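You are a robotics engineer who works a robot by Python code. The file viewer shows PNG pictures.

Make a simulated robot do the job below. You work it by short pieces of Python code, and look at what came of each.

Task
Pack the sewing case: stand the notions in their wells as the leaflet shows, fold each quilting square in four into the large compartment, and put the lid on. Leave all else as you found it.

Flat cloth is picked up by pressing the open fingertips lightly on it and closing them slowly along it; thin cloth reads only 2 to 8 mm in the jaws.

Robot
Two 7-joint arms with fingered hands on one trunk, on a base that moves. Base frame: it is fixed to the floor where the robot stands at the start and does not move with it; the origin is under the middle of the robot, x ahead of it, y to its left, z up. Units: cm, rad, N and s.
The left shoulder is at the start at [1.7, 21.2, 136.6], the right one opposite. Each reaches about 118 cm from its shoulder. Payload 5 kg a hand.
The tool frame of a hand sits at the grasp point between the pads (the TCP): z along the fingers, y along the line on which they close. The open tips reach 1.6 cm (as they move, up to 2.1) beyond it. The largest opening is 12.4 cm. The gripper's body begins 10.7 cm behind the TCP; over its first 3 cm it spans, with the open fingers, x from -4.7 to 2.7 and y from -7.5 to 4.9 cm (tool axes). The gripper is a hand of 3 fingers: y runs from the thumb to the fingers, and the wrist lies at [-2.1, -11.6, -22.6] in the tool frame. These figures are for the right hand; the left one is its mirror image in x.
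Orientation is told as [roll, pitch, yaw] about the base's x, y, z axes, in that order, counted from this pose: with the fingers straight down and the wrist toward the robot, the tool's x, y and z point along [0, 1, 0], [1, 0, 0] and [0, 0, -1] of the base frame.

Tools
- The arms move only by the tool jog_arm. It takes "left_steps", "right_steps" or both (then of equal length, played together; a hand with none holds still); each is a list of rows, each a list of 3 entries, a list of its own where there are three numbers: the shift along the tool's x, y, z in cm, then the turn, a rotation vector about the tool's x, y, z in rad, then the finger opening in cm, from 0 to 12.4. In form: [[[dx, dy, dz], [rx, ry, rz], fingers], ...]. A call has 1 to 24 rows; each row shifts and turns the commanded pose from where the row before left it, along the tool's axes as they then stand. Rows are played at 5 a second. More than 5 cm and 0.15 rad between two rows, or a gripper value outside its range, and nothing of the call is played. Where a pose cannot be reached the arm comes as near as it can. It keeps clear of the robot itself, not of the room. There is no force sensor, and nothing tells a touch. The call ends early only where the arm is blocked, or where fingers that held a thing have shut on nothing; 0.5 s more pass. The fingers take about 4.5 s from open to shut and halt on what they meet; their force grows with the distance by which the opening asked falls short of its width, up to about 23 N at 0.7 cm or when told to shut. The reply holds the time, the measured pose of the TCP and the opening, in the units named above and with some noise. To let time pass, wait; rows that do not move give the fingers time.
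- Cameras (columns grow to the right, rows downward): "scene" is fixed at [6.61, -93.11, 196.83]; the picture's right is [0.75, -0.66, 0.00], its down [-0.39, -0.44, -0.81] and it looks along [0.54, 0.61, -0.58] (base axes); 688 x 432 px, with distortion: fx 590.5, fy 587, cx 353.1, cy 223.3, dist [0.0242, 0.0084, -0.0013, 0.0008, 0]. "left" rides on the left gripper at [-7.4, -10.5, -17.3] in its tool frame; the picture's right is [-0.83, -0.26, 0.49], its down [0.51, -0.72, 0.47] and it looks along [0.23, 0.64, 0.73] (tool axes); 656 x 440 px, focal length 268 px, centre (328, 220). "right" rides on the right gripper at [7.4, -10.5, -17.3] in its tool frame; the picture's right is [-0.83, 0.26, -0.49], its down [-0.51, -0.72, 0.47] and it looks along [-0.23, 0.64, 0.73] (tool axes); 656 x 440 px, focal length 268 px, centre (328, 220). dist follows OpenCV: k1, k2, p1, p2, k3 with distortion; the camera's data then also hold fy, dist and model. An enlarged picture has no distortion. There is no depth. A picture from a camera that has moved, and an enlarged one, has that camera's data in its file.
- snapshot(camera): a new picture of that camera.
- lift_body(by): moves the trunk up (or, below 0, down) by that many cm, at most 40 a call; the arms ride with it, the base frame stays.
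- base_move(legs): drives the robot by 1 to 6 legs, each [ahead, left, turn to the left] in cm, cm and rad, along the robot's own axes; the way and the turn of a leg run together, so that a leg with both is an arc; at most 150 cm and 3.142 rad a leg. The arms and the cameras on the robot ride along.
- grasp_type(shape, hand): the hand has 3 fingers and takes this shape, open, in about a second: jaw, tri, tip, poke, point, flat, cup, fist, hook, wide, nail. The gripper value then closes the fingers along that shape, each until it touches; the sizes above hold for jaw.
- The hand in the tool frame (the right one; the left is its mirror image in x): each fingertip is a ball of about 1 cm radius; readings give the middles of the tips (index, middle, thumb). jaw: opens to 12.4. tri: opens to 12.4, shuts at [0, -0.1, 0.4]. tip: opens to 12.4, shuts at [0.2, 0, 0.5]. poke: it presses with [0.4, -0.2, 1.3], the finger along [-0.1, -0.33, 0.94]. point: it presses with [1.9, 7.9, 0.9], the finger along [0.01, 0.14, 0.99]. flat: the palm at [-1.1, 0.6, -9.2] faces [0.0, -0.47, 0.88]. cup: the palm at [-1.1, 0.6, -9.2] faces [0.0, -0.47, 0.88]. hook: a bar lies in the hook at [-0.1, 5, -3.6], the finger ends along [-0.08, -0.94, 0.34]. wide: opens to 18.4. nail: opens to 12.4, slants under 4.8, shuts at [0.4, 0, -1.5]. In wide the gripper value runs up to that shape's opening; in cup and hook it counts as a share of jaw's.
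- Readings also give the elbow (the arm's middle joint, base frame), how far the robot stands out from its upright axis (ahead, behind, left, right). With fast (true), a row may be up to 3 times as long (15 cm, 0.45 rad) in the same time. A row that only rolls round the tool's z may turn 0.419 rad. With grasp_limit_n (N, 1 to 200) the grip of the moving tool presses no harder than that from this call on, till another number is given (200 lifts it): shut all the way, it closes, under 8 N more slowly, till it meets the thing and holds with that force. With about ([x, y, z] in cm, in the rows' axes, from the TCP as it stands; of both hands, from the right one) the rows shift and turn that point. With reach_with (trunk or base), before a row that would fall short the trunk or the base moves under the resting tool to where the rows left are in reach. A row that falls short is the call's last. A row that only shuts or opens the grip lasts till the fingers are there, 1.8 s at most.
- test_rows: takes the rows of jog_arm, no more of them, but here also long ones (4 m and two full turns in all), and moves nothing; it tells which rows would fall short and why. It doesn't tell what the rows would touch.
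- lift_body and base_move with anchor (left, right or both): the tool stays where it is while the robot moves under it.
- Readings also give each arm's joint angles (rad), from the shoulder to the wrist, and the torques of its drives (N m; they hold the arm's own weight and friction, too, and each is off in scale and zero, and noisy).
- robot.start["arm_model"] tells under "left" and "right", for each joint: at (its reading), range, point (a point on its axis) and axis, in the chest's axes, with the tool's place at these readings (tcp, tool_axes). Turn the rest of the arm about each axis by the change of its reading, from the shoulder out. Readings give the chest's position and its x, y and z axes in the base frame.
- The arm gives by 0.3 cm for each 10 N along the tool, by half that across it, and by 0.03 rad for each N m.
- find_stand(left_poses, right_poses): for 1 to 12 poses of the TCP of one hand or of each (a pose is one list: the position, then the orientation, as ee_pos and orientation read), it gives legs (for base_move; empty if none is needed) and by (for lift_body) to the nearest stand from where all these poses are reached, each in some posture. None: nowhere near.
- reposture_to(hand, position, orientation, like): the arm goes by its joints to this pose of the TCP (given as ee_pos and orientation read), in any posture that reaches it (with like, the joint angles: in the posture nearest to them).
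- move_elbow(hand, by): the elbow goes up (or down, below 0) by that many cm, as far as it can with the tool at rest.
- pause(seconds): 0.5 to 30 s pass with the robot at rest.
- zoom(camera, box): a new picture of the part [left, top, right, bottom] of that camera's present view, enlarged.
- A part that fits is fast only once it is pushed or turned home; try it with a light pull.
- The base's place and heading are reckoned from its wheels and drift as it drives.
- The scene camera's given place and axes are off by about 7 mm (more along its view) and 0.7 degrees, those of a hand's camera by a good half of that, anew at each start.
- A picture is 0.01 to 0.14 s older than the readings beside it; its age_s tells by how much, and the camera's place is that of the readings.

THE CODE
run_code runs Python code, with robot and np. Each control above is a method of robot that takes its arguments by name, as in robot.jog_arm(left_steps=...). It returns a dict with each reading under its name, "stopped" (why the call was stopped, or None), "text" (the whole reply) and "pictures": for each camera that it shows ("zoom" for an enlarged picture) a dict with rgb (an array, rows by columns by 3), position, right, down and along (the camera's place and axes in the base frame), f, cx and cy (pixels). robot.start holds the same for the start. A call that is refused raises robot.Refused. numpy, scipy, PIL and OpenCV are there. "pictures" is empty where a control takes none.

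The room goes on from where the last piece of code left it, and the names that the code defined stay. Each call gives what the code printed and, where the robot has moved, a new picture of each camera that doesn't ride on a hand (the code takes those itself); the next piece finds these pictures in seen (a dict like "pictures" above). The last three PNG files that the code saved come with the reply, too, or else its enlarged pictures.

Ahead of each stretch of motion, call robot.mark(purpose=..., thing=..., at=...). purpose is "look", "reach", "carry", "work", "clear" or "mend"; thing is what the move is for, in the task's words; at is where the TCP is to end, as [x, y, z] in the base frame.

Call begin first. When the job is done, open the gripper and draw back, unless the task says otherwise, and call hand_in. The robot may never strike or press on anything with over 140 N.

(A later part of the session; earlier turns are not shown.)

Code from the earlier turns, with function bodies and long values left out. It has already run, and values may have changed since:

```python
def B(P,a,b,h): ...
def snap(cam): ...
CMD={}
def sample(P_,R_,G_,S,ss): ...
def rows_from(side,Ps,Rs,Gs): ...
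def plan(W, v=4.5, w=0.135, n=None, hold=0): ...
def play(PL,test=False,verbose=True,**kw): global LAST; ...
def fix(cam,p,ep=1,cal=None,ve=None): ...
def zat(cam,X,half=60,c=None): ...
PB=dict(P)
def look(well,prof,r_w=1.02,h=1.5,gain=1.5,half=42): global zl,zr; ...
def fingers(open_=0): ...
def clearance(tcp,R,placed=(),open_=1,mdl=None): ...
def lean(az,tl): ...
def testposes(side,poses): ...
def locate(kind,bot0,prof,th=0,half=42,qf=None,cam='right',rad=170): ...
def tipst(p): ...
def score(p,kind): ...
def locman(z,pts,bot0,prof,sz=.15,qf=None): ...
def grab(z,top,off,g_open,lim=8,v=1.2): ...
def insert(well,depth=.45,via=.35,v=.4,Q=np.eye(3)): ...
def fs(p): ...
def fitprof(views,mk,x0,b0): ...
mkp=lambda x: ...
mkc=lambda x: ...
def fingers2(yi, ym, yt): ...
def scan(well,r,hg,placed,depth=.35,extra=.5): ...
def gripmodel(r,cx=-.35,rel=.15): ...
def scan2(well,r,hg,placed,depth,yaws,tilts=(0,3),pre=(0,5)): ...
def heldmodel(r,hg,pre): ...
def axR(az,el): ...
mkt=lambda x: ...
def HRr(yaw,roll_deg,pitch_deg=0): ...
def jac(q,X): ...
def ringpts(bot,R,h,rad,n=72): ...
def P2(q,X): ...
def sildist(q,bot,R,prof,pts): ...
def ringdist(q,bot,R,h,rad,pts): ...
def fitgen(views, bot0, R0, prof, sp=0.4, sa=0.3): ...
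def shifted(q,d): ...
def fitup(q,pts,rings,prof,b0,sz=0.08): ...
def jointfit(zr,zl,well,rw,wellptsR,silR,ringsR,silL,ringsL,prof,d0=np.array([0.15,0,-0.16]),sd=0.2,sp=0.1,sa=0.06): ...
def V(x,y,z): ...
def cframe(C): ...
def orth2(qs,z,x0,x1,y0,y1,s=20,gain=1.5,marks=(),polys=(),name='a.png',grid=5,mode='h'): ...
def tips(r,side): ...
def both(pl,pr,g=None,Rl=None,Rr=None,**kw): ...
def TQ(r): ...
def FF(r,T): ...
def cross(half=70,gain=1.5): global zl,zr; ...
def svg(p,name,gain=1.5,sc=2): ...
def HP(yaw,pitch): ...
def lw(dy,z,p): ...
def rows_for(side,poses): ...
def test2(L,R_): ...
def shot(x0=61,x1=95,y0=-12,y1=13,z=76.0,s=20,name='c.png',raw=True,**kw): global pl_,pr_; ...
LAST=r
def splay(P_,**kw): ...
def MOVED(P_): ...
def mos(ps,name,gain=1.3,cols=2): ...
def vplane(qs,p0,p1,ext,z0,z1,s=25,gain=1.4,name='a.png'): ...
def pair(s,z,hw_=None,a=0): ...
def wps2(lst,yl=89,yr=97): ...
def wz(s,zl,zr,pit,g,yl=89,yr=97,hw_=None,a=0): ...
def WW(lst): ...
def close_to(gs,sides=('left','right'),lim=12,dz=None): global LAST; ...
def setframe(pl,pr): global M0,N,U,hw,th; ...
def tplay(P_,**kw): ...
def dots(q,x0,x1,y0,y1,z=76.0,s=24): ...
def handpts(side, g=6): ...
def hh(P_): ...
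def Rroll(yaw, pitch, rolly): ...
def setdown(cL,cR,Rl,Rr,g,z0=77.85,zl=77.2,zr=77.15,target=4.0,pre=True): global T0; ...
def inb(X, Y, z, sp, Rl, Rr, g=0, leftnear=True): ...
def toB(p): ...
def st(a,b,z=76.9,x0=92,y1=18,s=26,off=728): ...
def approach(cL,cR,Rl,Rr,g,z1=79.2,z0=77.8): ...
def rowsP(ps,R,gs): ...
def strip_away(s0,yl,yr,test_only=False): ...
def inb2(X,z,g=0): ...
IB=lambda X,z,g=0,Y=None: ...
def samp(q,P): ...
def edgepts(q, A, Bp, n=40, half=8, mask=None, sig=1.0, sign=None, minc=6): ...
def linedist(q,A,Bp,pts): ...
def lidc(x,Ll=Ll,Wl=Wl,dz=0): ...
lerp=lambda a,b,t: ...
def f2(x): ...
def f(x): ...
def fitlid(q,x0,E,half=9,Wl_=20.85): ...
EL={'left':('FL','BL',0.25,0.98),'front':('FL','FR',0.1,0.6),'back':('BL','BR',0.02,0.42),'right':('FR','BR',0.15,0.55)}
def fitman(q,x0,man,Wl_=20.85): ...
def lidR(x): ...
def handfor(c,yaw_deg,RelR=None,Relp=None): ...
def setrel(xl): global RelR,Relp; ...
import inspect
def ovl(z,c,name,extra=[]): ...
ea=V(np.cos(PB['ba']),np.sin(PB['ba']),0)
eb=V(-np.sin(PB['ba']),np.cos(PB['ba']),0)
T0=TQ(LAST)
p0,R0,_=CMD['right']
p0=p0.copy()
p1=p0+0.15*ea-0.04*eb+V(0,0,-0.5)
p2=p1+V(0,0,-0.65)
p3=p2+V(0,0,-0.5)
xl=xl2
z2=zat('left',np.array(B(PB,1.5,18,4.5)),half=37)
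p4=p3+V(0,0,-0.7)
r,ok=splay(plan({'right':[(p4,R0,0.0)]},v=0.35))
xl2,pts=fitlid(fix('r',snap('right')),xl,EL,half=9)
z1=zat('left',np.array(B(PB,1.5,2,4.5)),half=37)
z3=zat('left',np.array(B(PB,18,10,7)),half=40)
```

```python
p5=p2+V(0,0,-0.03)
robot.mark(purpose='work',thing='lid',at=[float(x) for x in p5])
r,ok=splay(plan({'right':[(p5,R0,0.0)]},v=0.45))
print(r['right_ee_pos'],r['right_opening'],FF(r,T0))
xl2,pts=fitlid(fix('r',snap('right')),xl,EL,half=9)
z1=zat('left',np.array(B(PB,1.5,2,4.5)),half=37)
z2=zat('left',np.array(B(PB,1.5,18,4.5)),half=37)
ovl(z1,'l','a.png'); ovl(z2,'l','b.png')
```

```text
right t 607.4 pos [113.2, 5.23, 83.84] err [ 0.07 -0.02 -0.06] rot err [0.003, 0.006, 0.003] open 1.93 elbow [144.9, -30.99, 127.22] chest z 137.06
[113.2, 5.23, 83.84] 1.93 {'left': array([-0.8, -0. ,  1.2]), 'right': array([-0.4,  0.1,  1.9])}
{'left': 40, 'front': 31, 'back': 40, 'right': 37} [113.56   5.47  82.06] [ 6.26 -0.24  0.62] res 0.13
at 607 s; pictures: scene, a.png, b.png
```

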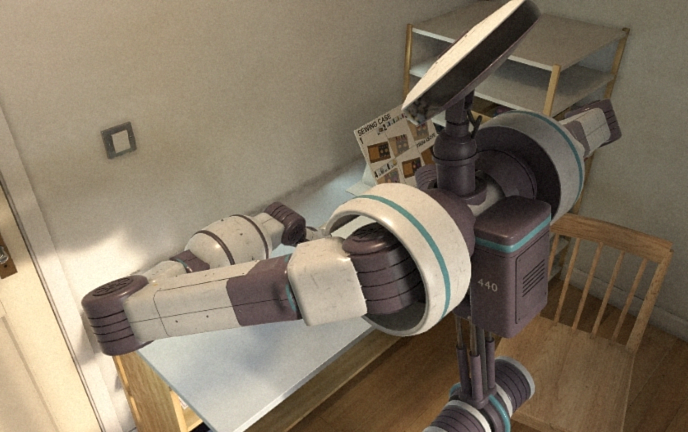

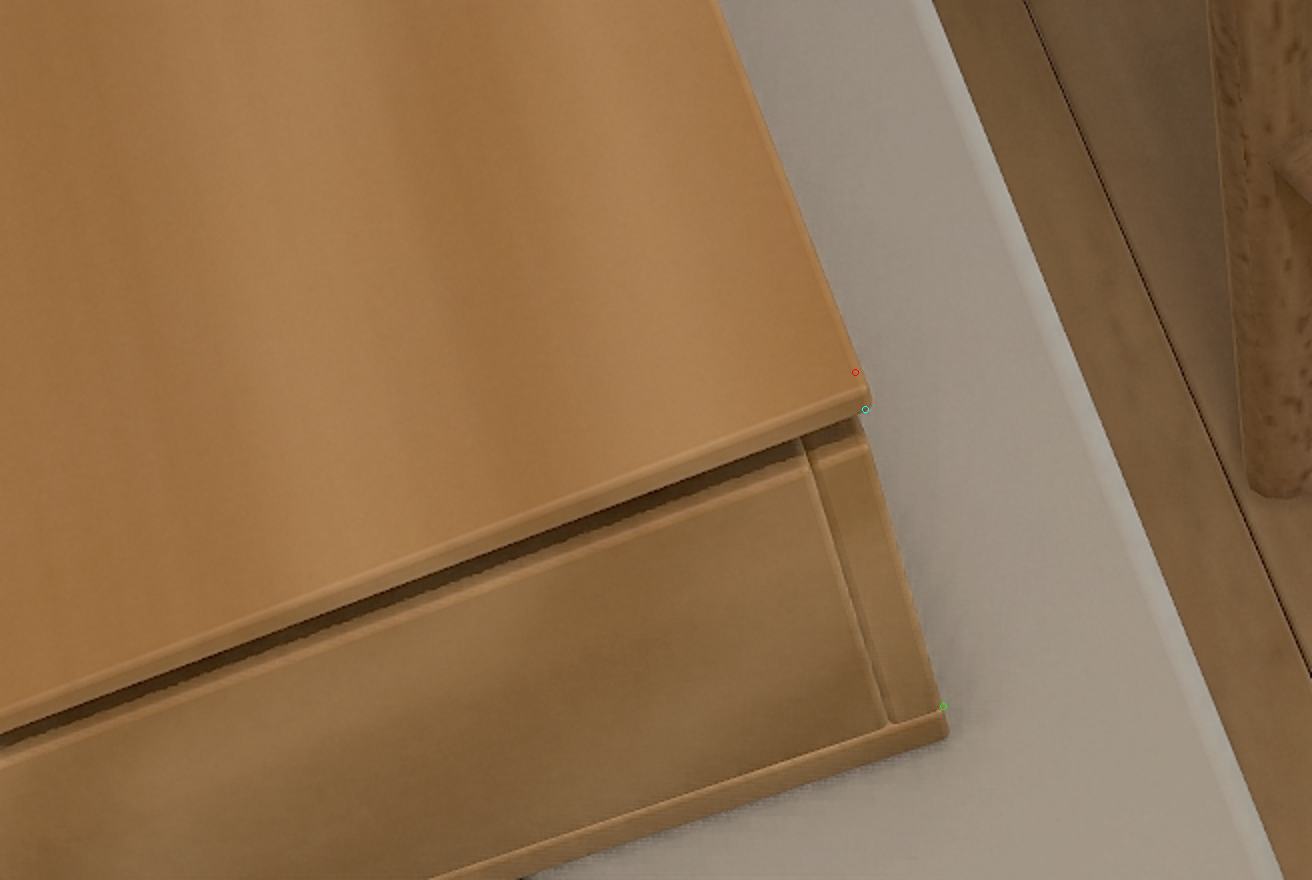

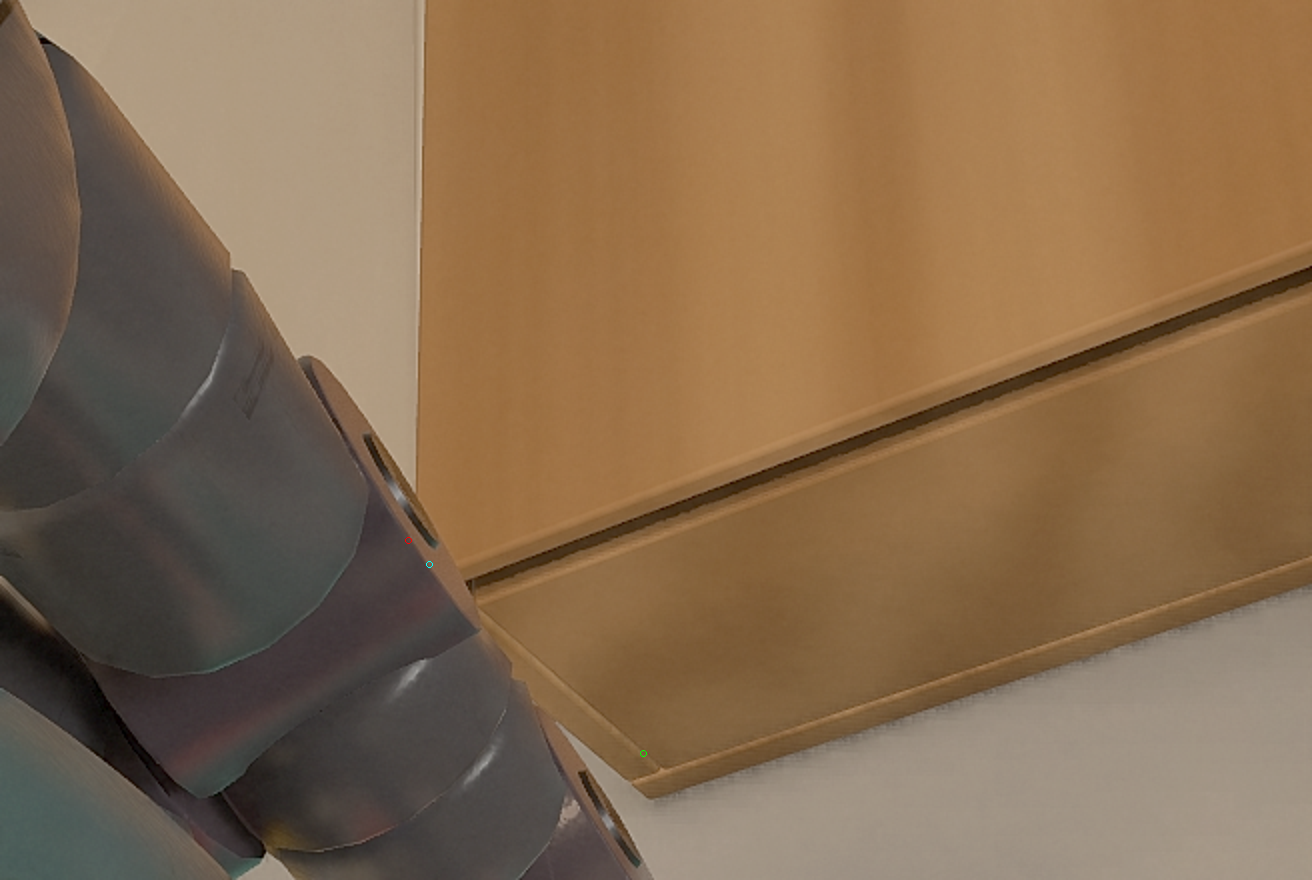

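```python
sh=V(-0.10,0.03,0)
p6=p3+sh+V(0,0,0.1); p7=p3+sh+V(0,0,-1.25)
robot.mark(purpose='work',thing='lid',at=[float(x) for x in p7])
r,ok=splay(plan({'right':[(p6,R0,0.0),(p7,R0,0.0)]},v=0.4))
print(r['right_ee_pos'],r['right_opening'],FF(r,T0))
xl2,pts=fitlid(fix('r',snap('right')),xl,EL,half=9)
z1=zat('left',np.array(B(PB,1.5,2,4.5)),half=37)
z2=zat('left',np.array(B(PB,1.5,18,4.5)),half=37)
z3=zat('left',np.array(B(PB,18,10,7)),half=40)
ovl(z1,'l','a.png'); ovl(z2,'l','b.png'); ovl(z3,'l','c.png')
print(r['right_fingertips'])
```

```text
right t 608.7 pos [113.11, 5.49, 83.35] err [0.08 0.21 1.17] rot err [0.02, 0.008, 0.0] open 2.0 elbow [144.68, -30.99, 126.7] chest z 137.09
[113.11, 5.49, 83.35] 2.0 {'left': array([-0.2,  0. ,  0.3]), 'right': array([ 3.2, -0.9, 33.3])}
{'left': 40, 'front': 28, 'back': 40, 'right': 35} [113.49   5.53  81.78] [ 6.27 -0.04  0.44] res 0.15
[[0.88, 1.57, 0.27], [-1.45, 1.48, 0.29], [0.06, -2.08, 0.42]]
at 609 s; pictures: scene, a.png, b.png, c.png
```

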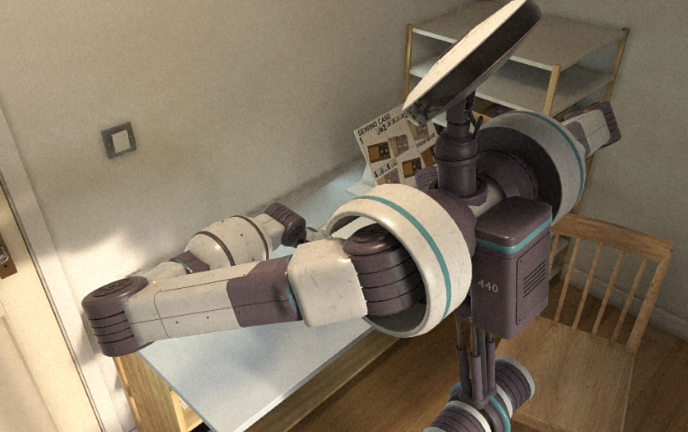

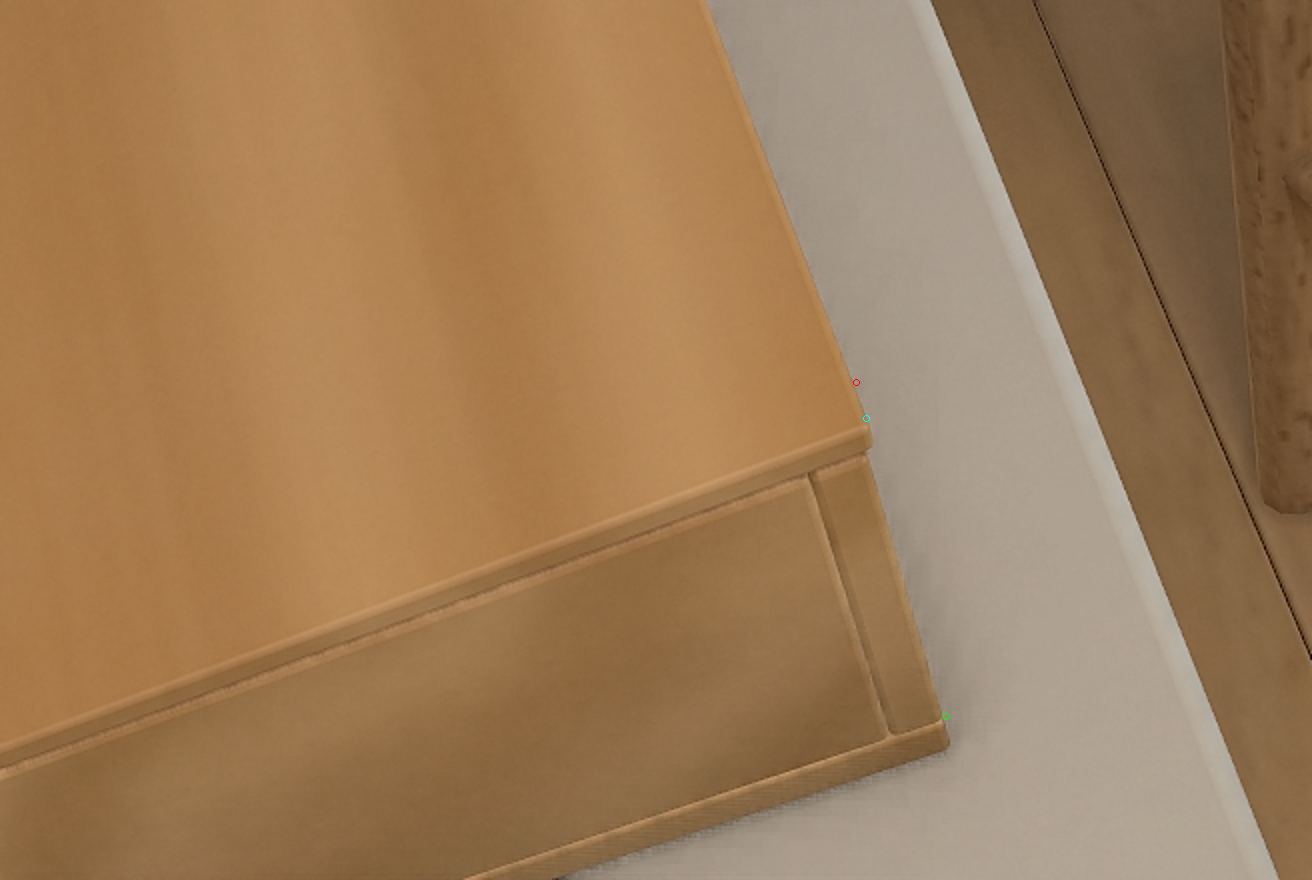

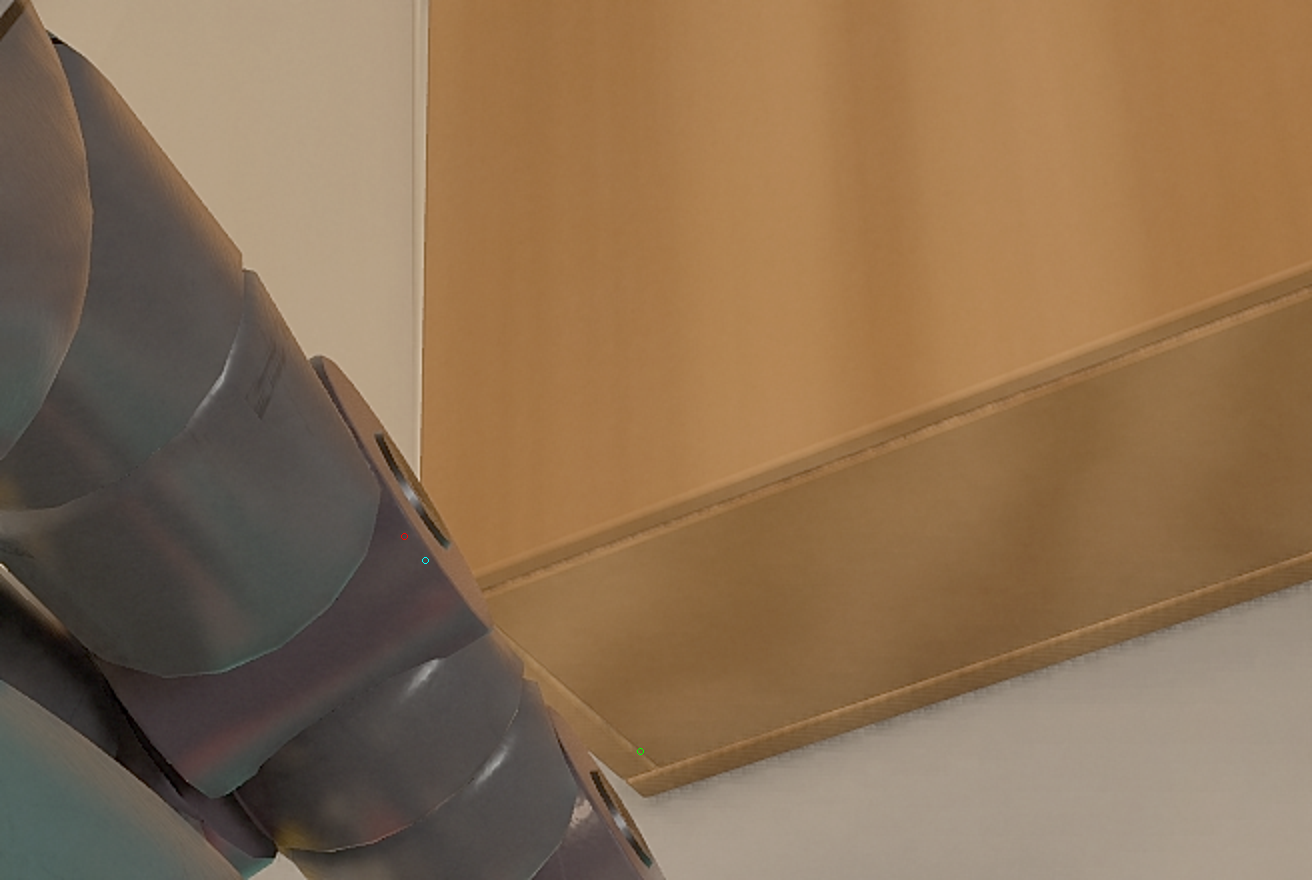

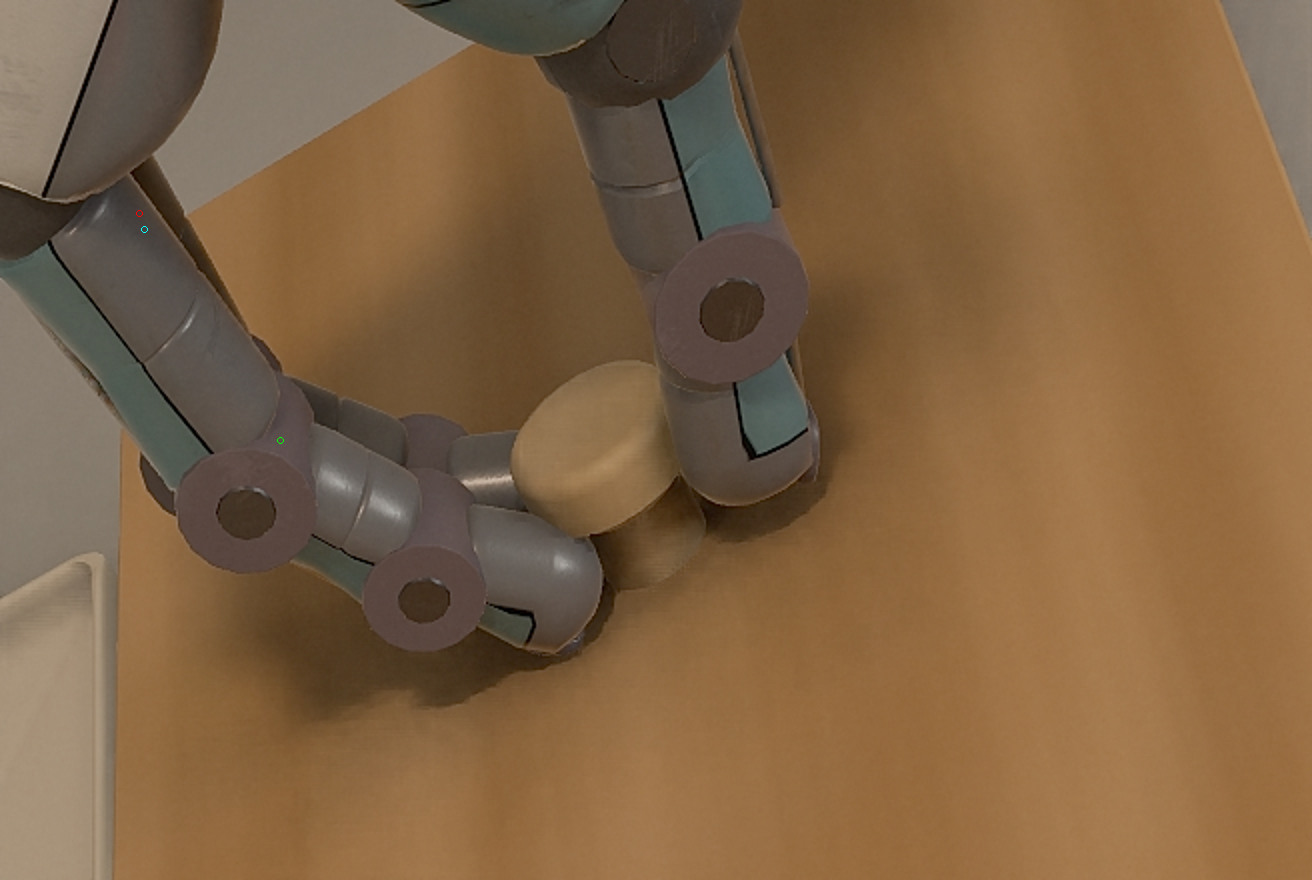

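```python
p8=p3+sh+V(0,0,0.05)
robot.mark(purpose='clear',thing='lid',at=[float(x) for x in p8+V(0,0,0.9)])
P_=plan({'right':[(p8,R0,0.0)]},v=0.7)
print(type(P_['right']),P_['right'][0] if isinstance(P_['right'],list) else None)
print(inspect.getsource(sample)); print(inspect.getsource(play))
```

```text
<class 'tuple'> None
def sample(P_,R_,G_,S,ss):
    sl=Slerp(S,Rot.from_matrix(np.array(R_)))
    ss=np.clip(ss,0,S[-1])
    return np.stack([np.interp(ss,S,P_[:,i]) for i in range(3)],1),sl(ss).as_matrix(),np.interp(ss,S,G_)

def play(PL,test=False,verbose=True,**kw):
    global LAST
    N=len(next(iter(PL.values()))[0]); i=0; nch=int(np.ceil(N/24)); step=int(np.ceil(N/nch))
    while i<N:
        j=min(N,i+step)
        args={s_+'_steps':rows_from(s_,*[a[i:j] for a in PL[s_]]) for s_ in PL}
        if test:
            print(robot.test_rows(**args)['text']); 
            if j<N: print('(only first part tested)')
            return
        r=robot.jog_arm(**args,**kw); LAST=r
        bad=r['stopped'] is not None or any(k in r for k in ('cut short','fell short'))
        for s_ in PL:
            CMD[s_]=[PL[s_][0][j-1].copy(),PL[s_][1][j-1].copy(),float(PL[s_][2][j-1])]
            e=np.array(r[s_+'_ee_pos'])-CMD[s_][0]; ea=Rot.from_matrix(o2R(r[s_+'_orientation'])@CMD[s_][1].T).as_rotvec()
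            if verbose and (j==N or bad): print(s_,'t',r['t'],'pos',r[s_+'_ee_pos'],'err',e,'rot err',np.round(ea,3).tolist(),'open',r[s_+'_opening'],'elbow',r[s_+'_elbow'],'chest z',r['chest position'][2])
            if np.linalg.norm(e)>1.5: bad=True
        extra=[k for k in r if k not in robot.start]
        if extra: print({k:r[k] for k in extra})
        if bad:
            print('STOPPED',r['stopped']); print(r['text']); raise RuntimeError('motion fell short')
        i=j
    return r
at 609 s; pictures: none, as the robot has not moved
```

```python
ps_=np.array([p7+V(0,0,0.7),p8,p8,p8+V(0,0,0.15),p8+V(0,0,0.45),p8+V(0,0,0.75),p8+V(0,0,0.95),p8+V(0,0,1.05)])
gs_=np.array([0,0,2.8,3.4,4.1,4.8,5.4,5.6])
r,ok=splay({'right':(ps_,np.array([R0]*len(ps_)),gs_)})
print(r['right_ee_pos'],r['right_opening'],r['right_fingertips'],FF(r,T0))
xl2,pts=fitlid(fix('r',snap('right')),xl,EL,half=9)
z1=zat('left',np.array(B(PB,1.5,2,4.5)),half=37)
z3=zat('left',np.array(B(PB,18,10,7)),half=40)
ovl(z1,'l','a.png'); ovl(z3,'l','c.png')
svg(snap('right'),'r.png',1.2)
```

```text
right t 611.6 pos [113.15, 5.26, 84.48] err [ 0.12 -0.02 -0.05] rot err [0.003, 0.005, 0.003] open 5.45 elbow [144.89, -31.09, 127.51] chest z 137.07
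[113.15, 5.26, 84.48] 5.45 [[0.79, 3.78, 0.5], [-1.6, 3.79, 0.48], [-0.07, -3.76, 0.34]] {'left': array([-0.2,  0. ,  0.4]), 'right': array([-0.2, -0.2,  4.4])}
{'left': 40, 'front': 33, 'back': 40, 'right': 37} [113.49   5.46  81.8 ] [ 6.24 -0.01  0.41] res 0.14
at 612 s; pictures: scene, a.png, c.png, r.png
```

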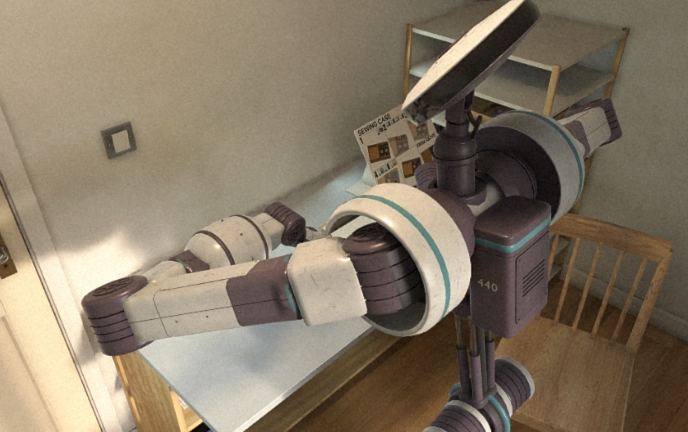

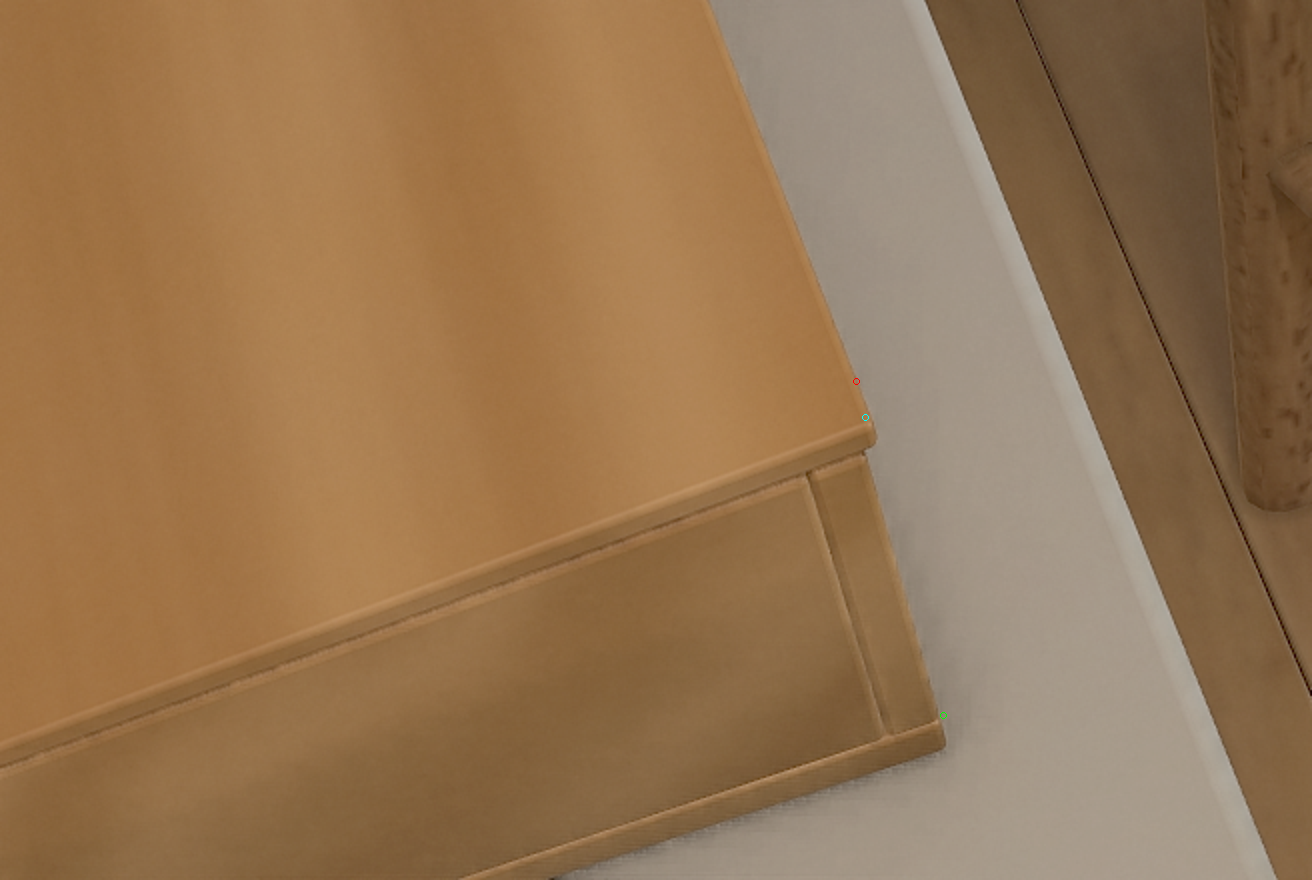

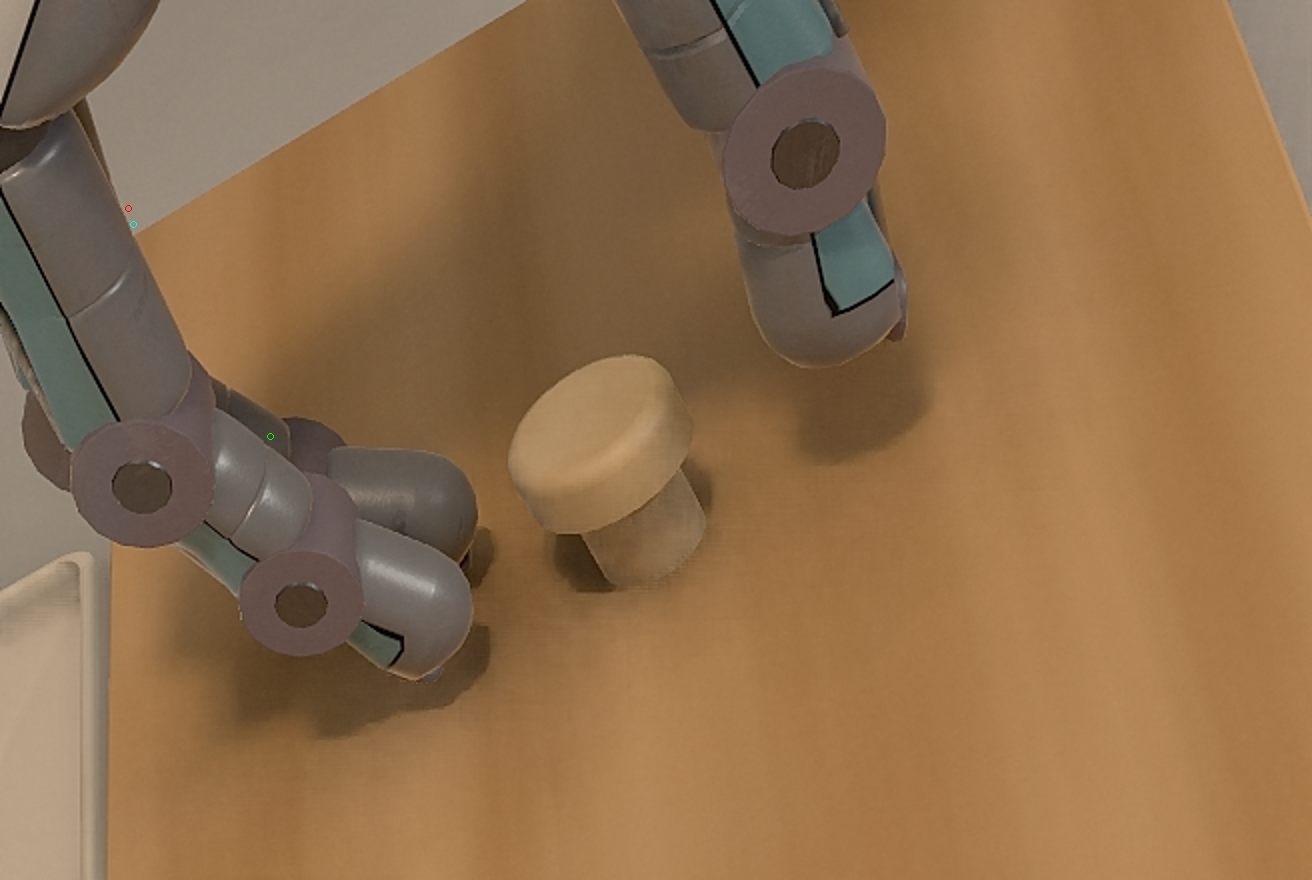

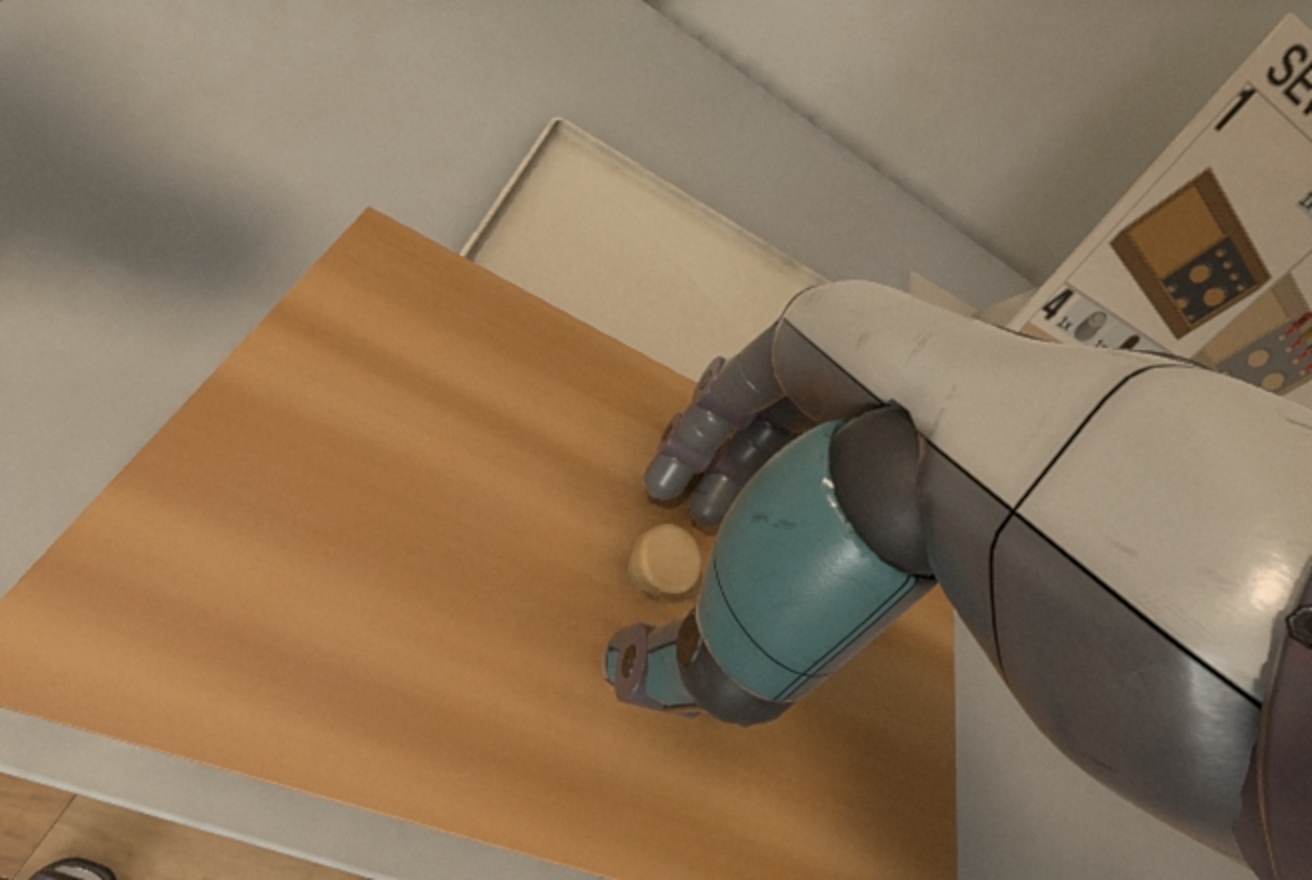

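```python
pc=CMD['right'][0].copy(); pl0,Rl0,gl0=CMD['left']; pl0=pl0.copy()
Wr=[(pc+V(0,0,6),R0,6.8),(pc+V(1,-6,12),R0,8.0),(V(116,-12,101),R0,9.0)]
Wl_=[(pl0+V(0,-0.5,1.5),Rl0,4.5),(pl0+V(-1,-3,4),Rl0,6.0),(pl0+V(-2,-8,6),Rl0,7.5)]
P_=plan({'right':Wr,'left':Wl_},v=3.5)
play(P_,test=True)
```

```text
right hand would fall short: row 8, 9 (row 8: joint 4 at its end (1 is at the shoulder); short by 3.5 cm and 0.0 rad; the last pose is in reach with the trunk moved by -40.0 cm; with reach_with the robot looks for a place from which the rows are in reach)
left fingertips at the last pose, as now bent (base frame): [[80.2, -4.1, 97.5], [77.1, -3.9, 103.7], [75.7, -5.9, 97.6]]
right fingertips at the last pose, as now bent (base frame): [[115.1, -8.5, 99.9], [117.5, -8.4, 99.8], [116.3, -15.9, 101.1]]
at 612 s; pictures: scene
```

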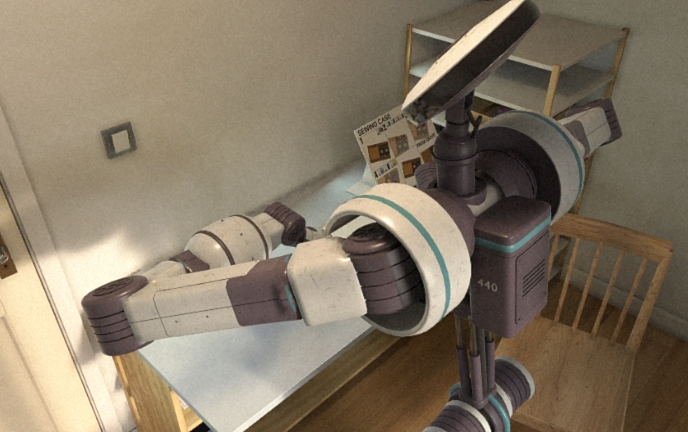

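```python
Wr=[(pc+V(0,0,6),R0,6.8),(pc+V(4,-4,12),R0,8.0),(V(126,-9,101),R0,9.0)]
Wl_=[(pl0+V(0,-0.5,1.5),Rl0,4.5),(pl0+V(-1,-2,4),Rl0,6.0),(pl0+V(-3,-4,6),Rl0,7.5)]
P_=plan({'right':Wr,'left':Wl_},v=3.5)
args={s_+'_steps':rows_from(s_,*P_[s_]) for s_ in P_}
t=robot.test_rows(**args)['text']; print(t)
if 'fall short:' not in t:
    robot.mark(purpose='clear',thing='lid',at=[126,-9,101])
    r,ok=splay(P_)
    svg(snap('right'),'r.png',1.2); svg(snap('left'),'l.png',1.4)
    z=zat('right',np.array(B(PB,22,3,4)),half=100); svg(z,'a.png',1.4)
```

```text
every row is in reach
left fingertips at the last pose, as now bent (base frame): [[79.2, -0.1, 97.5], [76.1, 0.1, 103.7], [74.6, -1.9, 97.6]]
right fingertips at the last pose, as now bent (base frame): [[125.1, -5.4, 99.8], [127.5, -5.3, 99.7], [126.4, -12.9, 101.1]]
right t 614.1 pos [126.13, -9.06, 100.93] err [ 0.13 -0.06 -0.07] rot err [0.006, 0.003, 0.002] open 9.03 elbow [142.28, -45.02, 156.81] chest z 137.05
left t 614.1 pos [76.93, -0.94, 98.0] err [-0.07  0.06  0.  ] rot err [-0.003, 0.002, 0.0] open 7.2 elbow [22.51, -13.4, 124.19] chest z 137.05
at 614 s; pictures: scene, r.png, l.png, a.png
```

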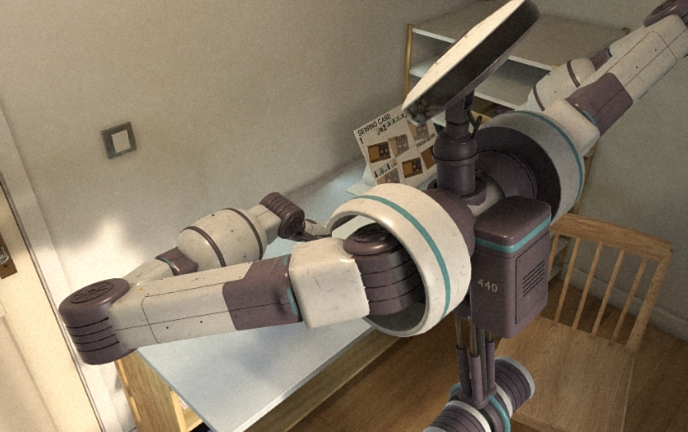

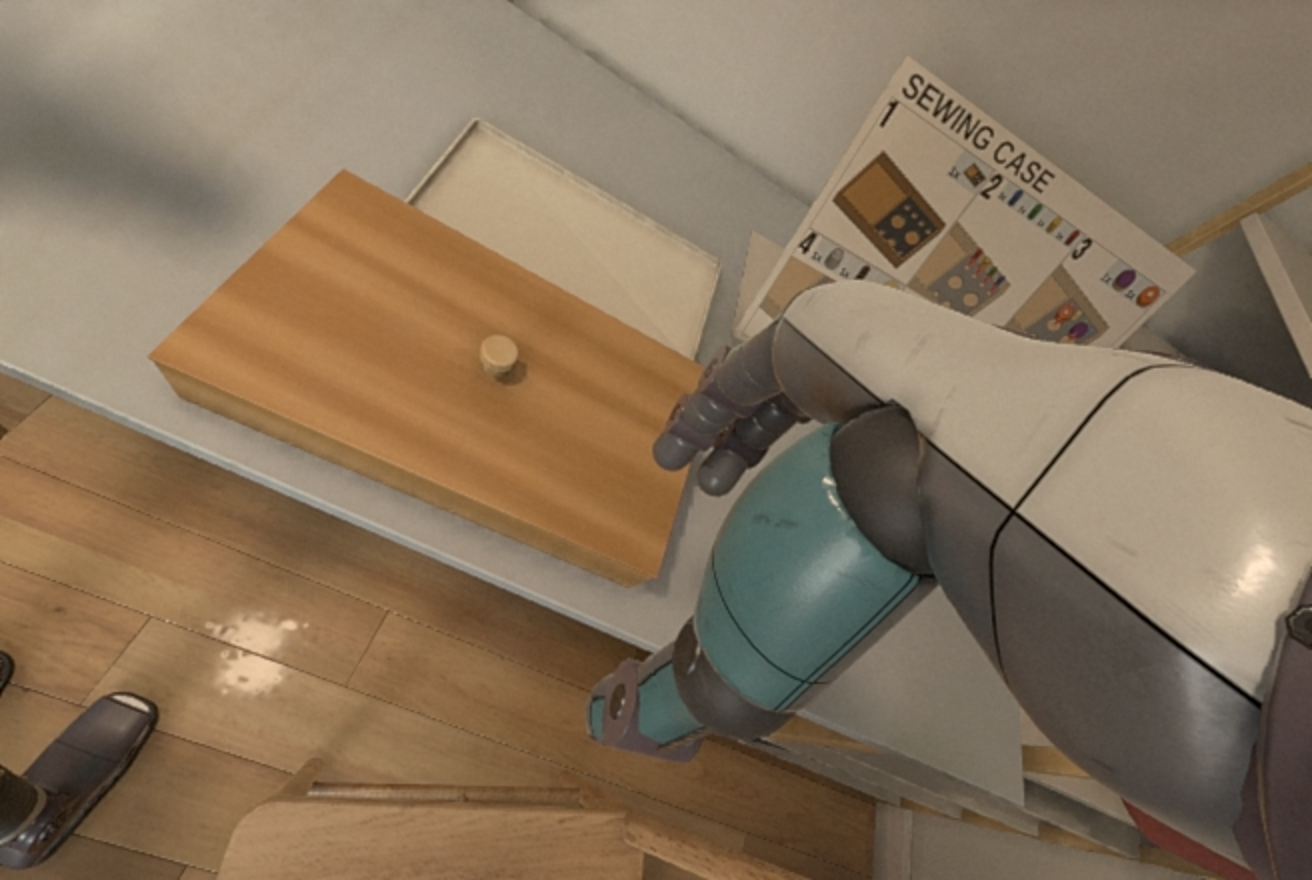

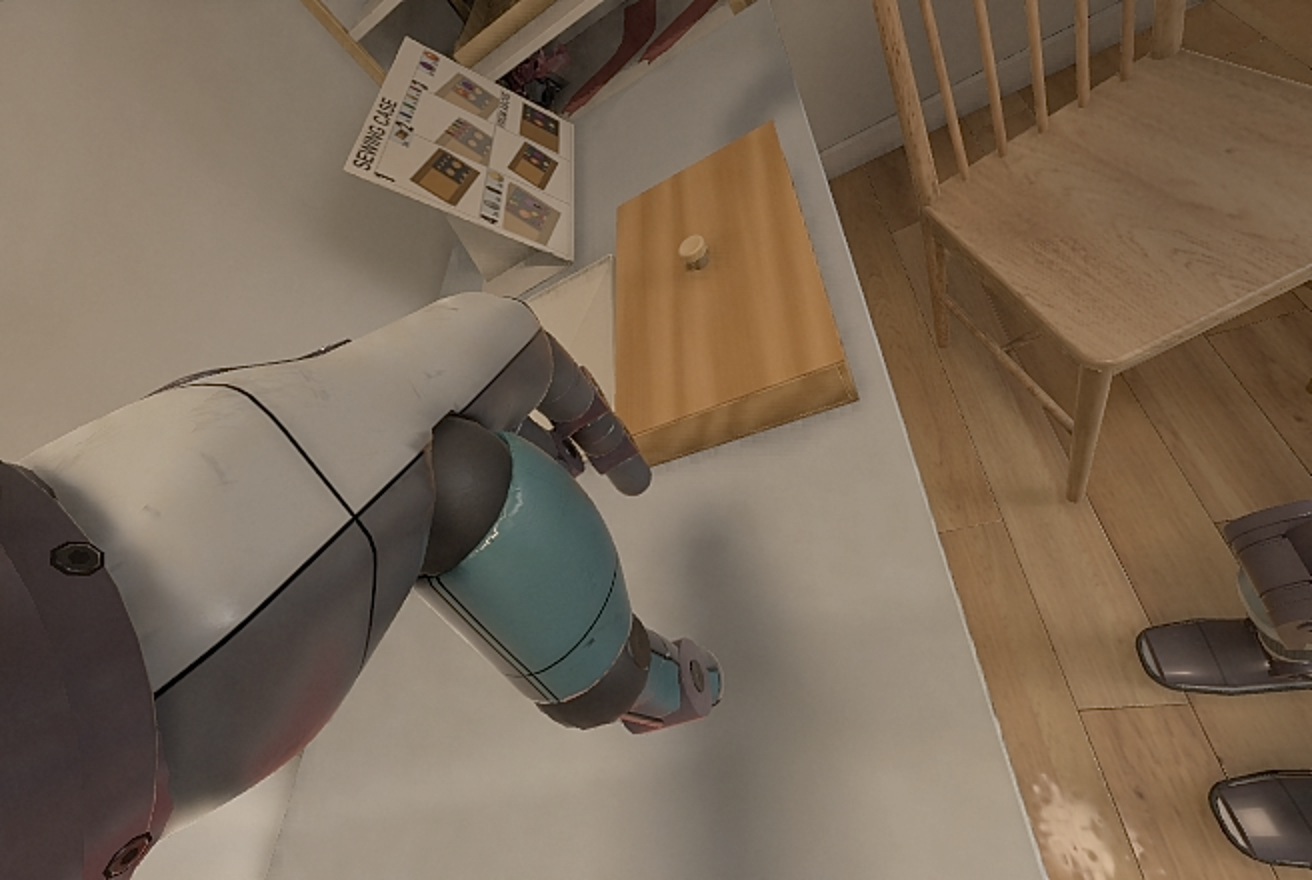

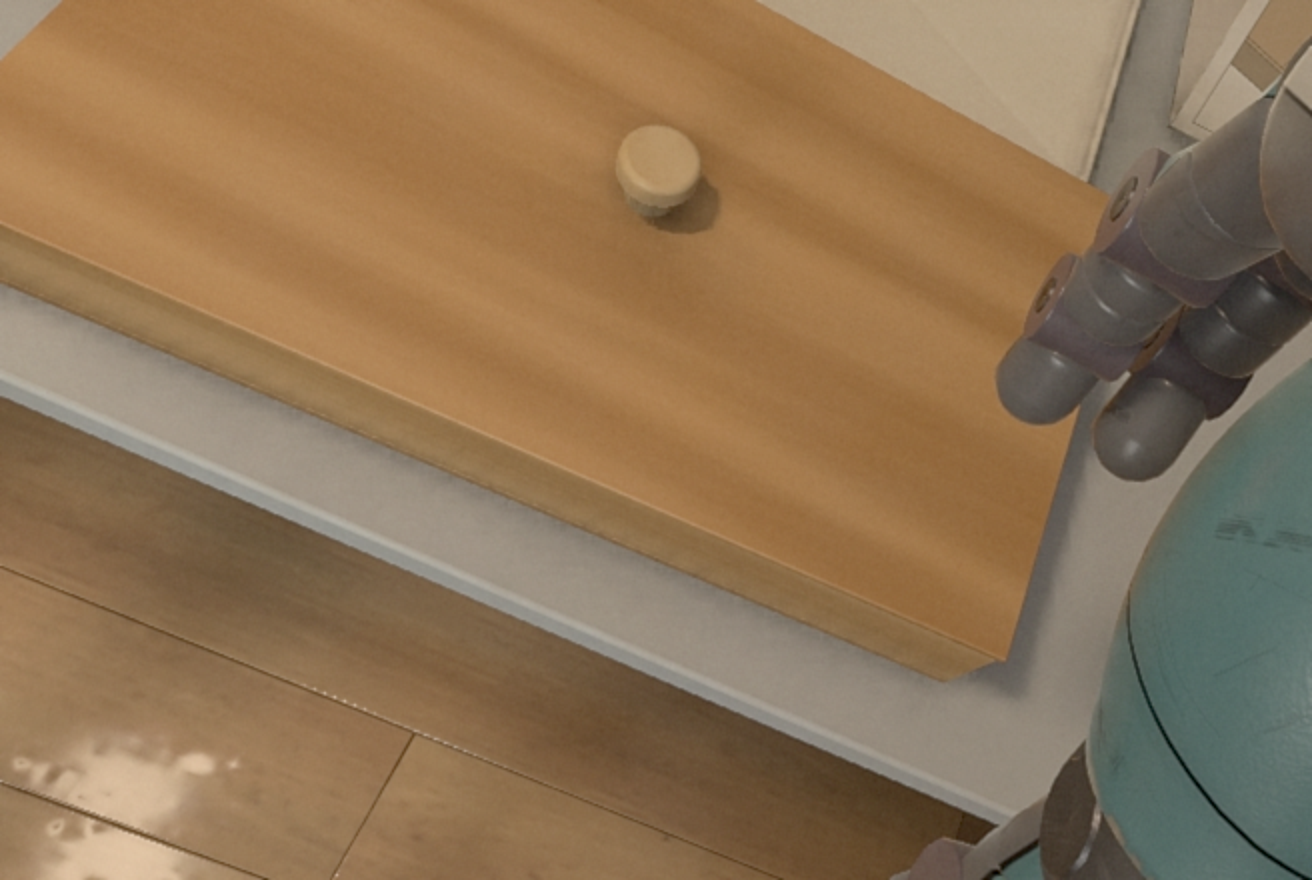

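```python
z=zat('right',np.array(B(PB,33,1,4.5)),half=37); svg(z,'a.png',1.4)
z=zat('left',np.array(B(PB,1,6,4.5)),half=45); svg(z,'b.png',1.4)
xl2,pts=fitlid(fix('r',snap('right')),xl,EL,half=6)
```

```text
{'left': 40, 'front': 40, 'back': 40, 'right': 40} [113.38   5.43  81.9 ] [ 5.91  0.65 -0.27] res 0.12
at 614 s; pictures: a.png, b.png
```

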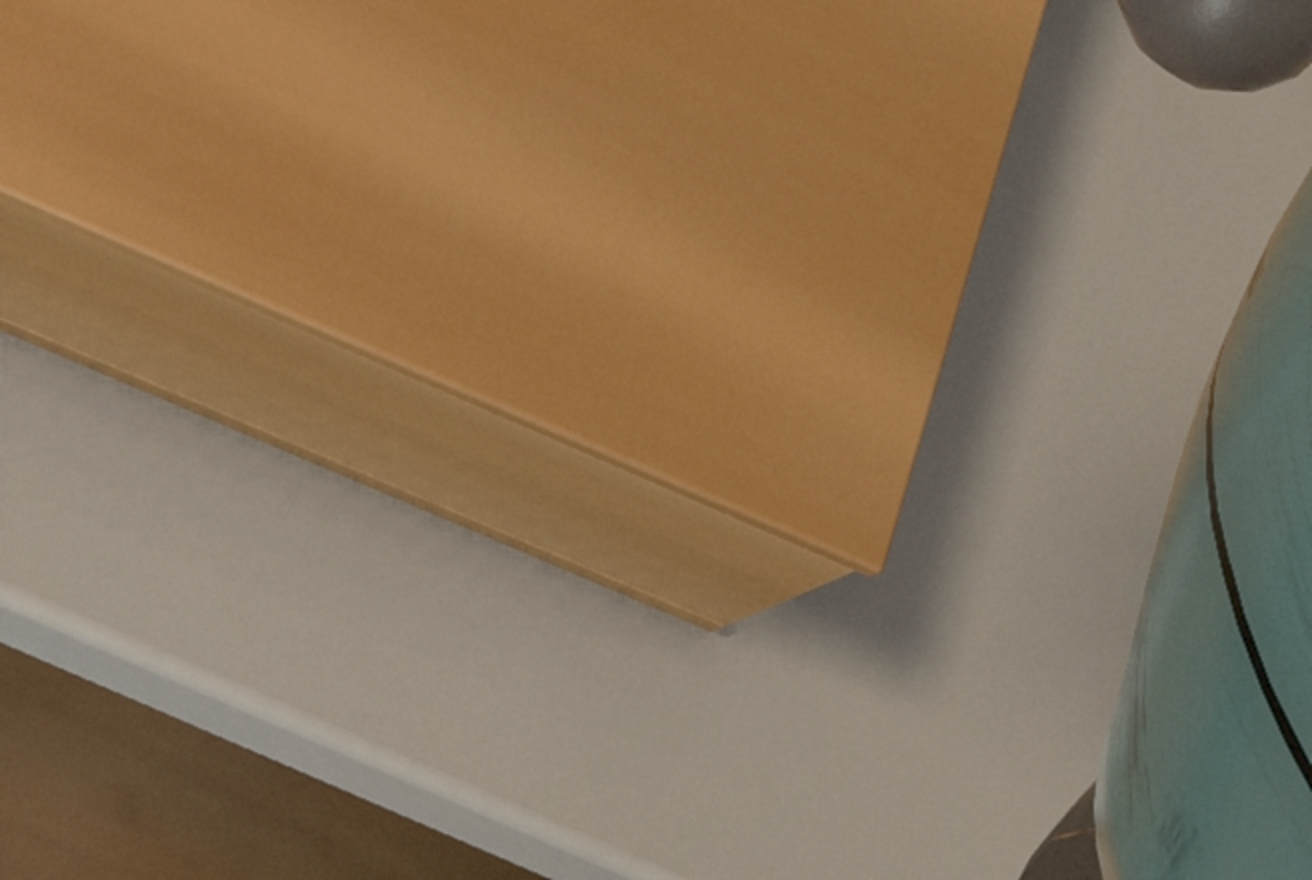

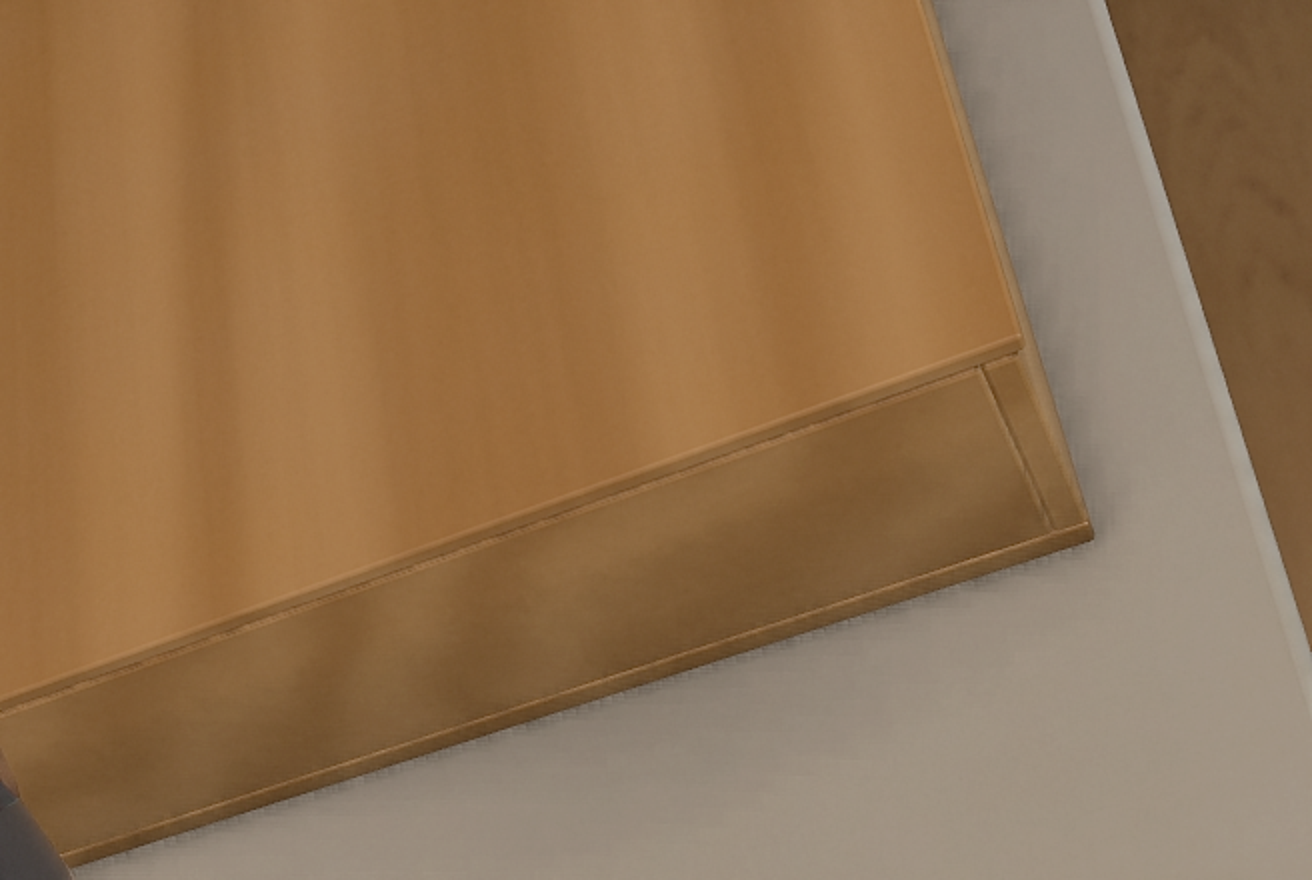

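Request:
hand_in()

```text
Handed in.
```

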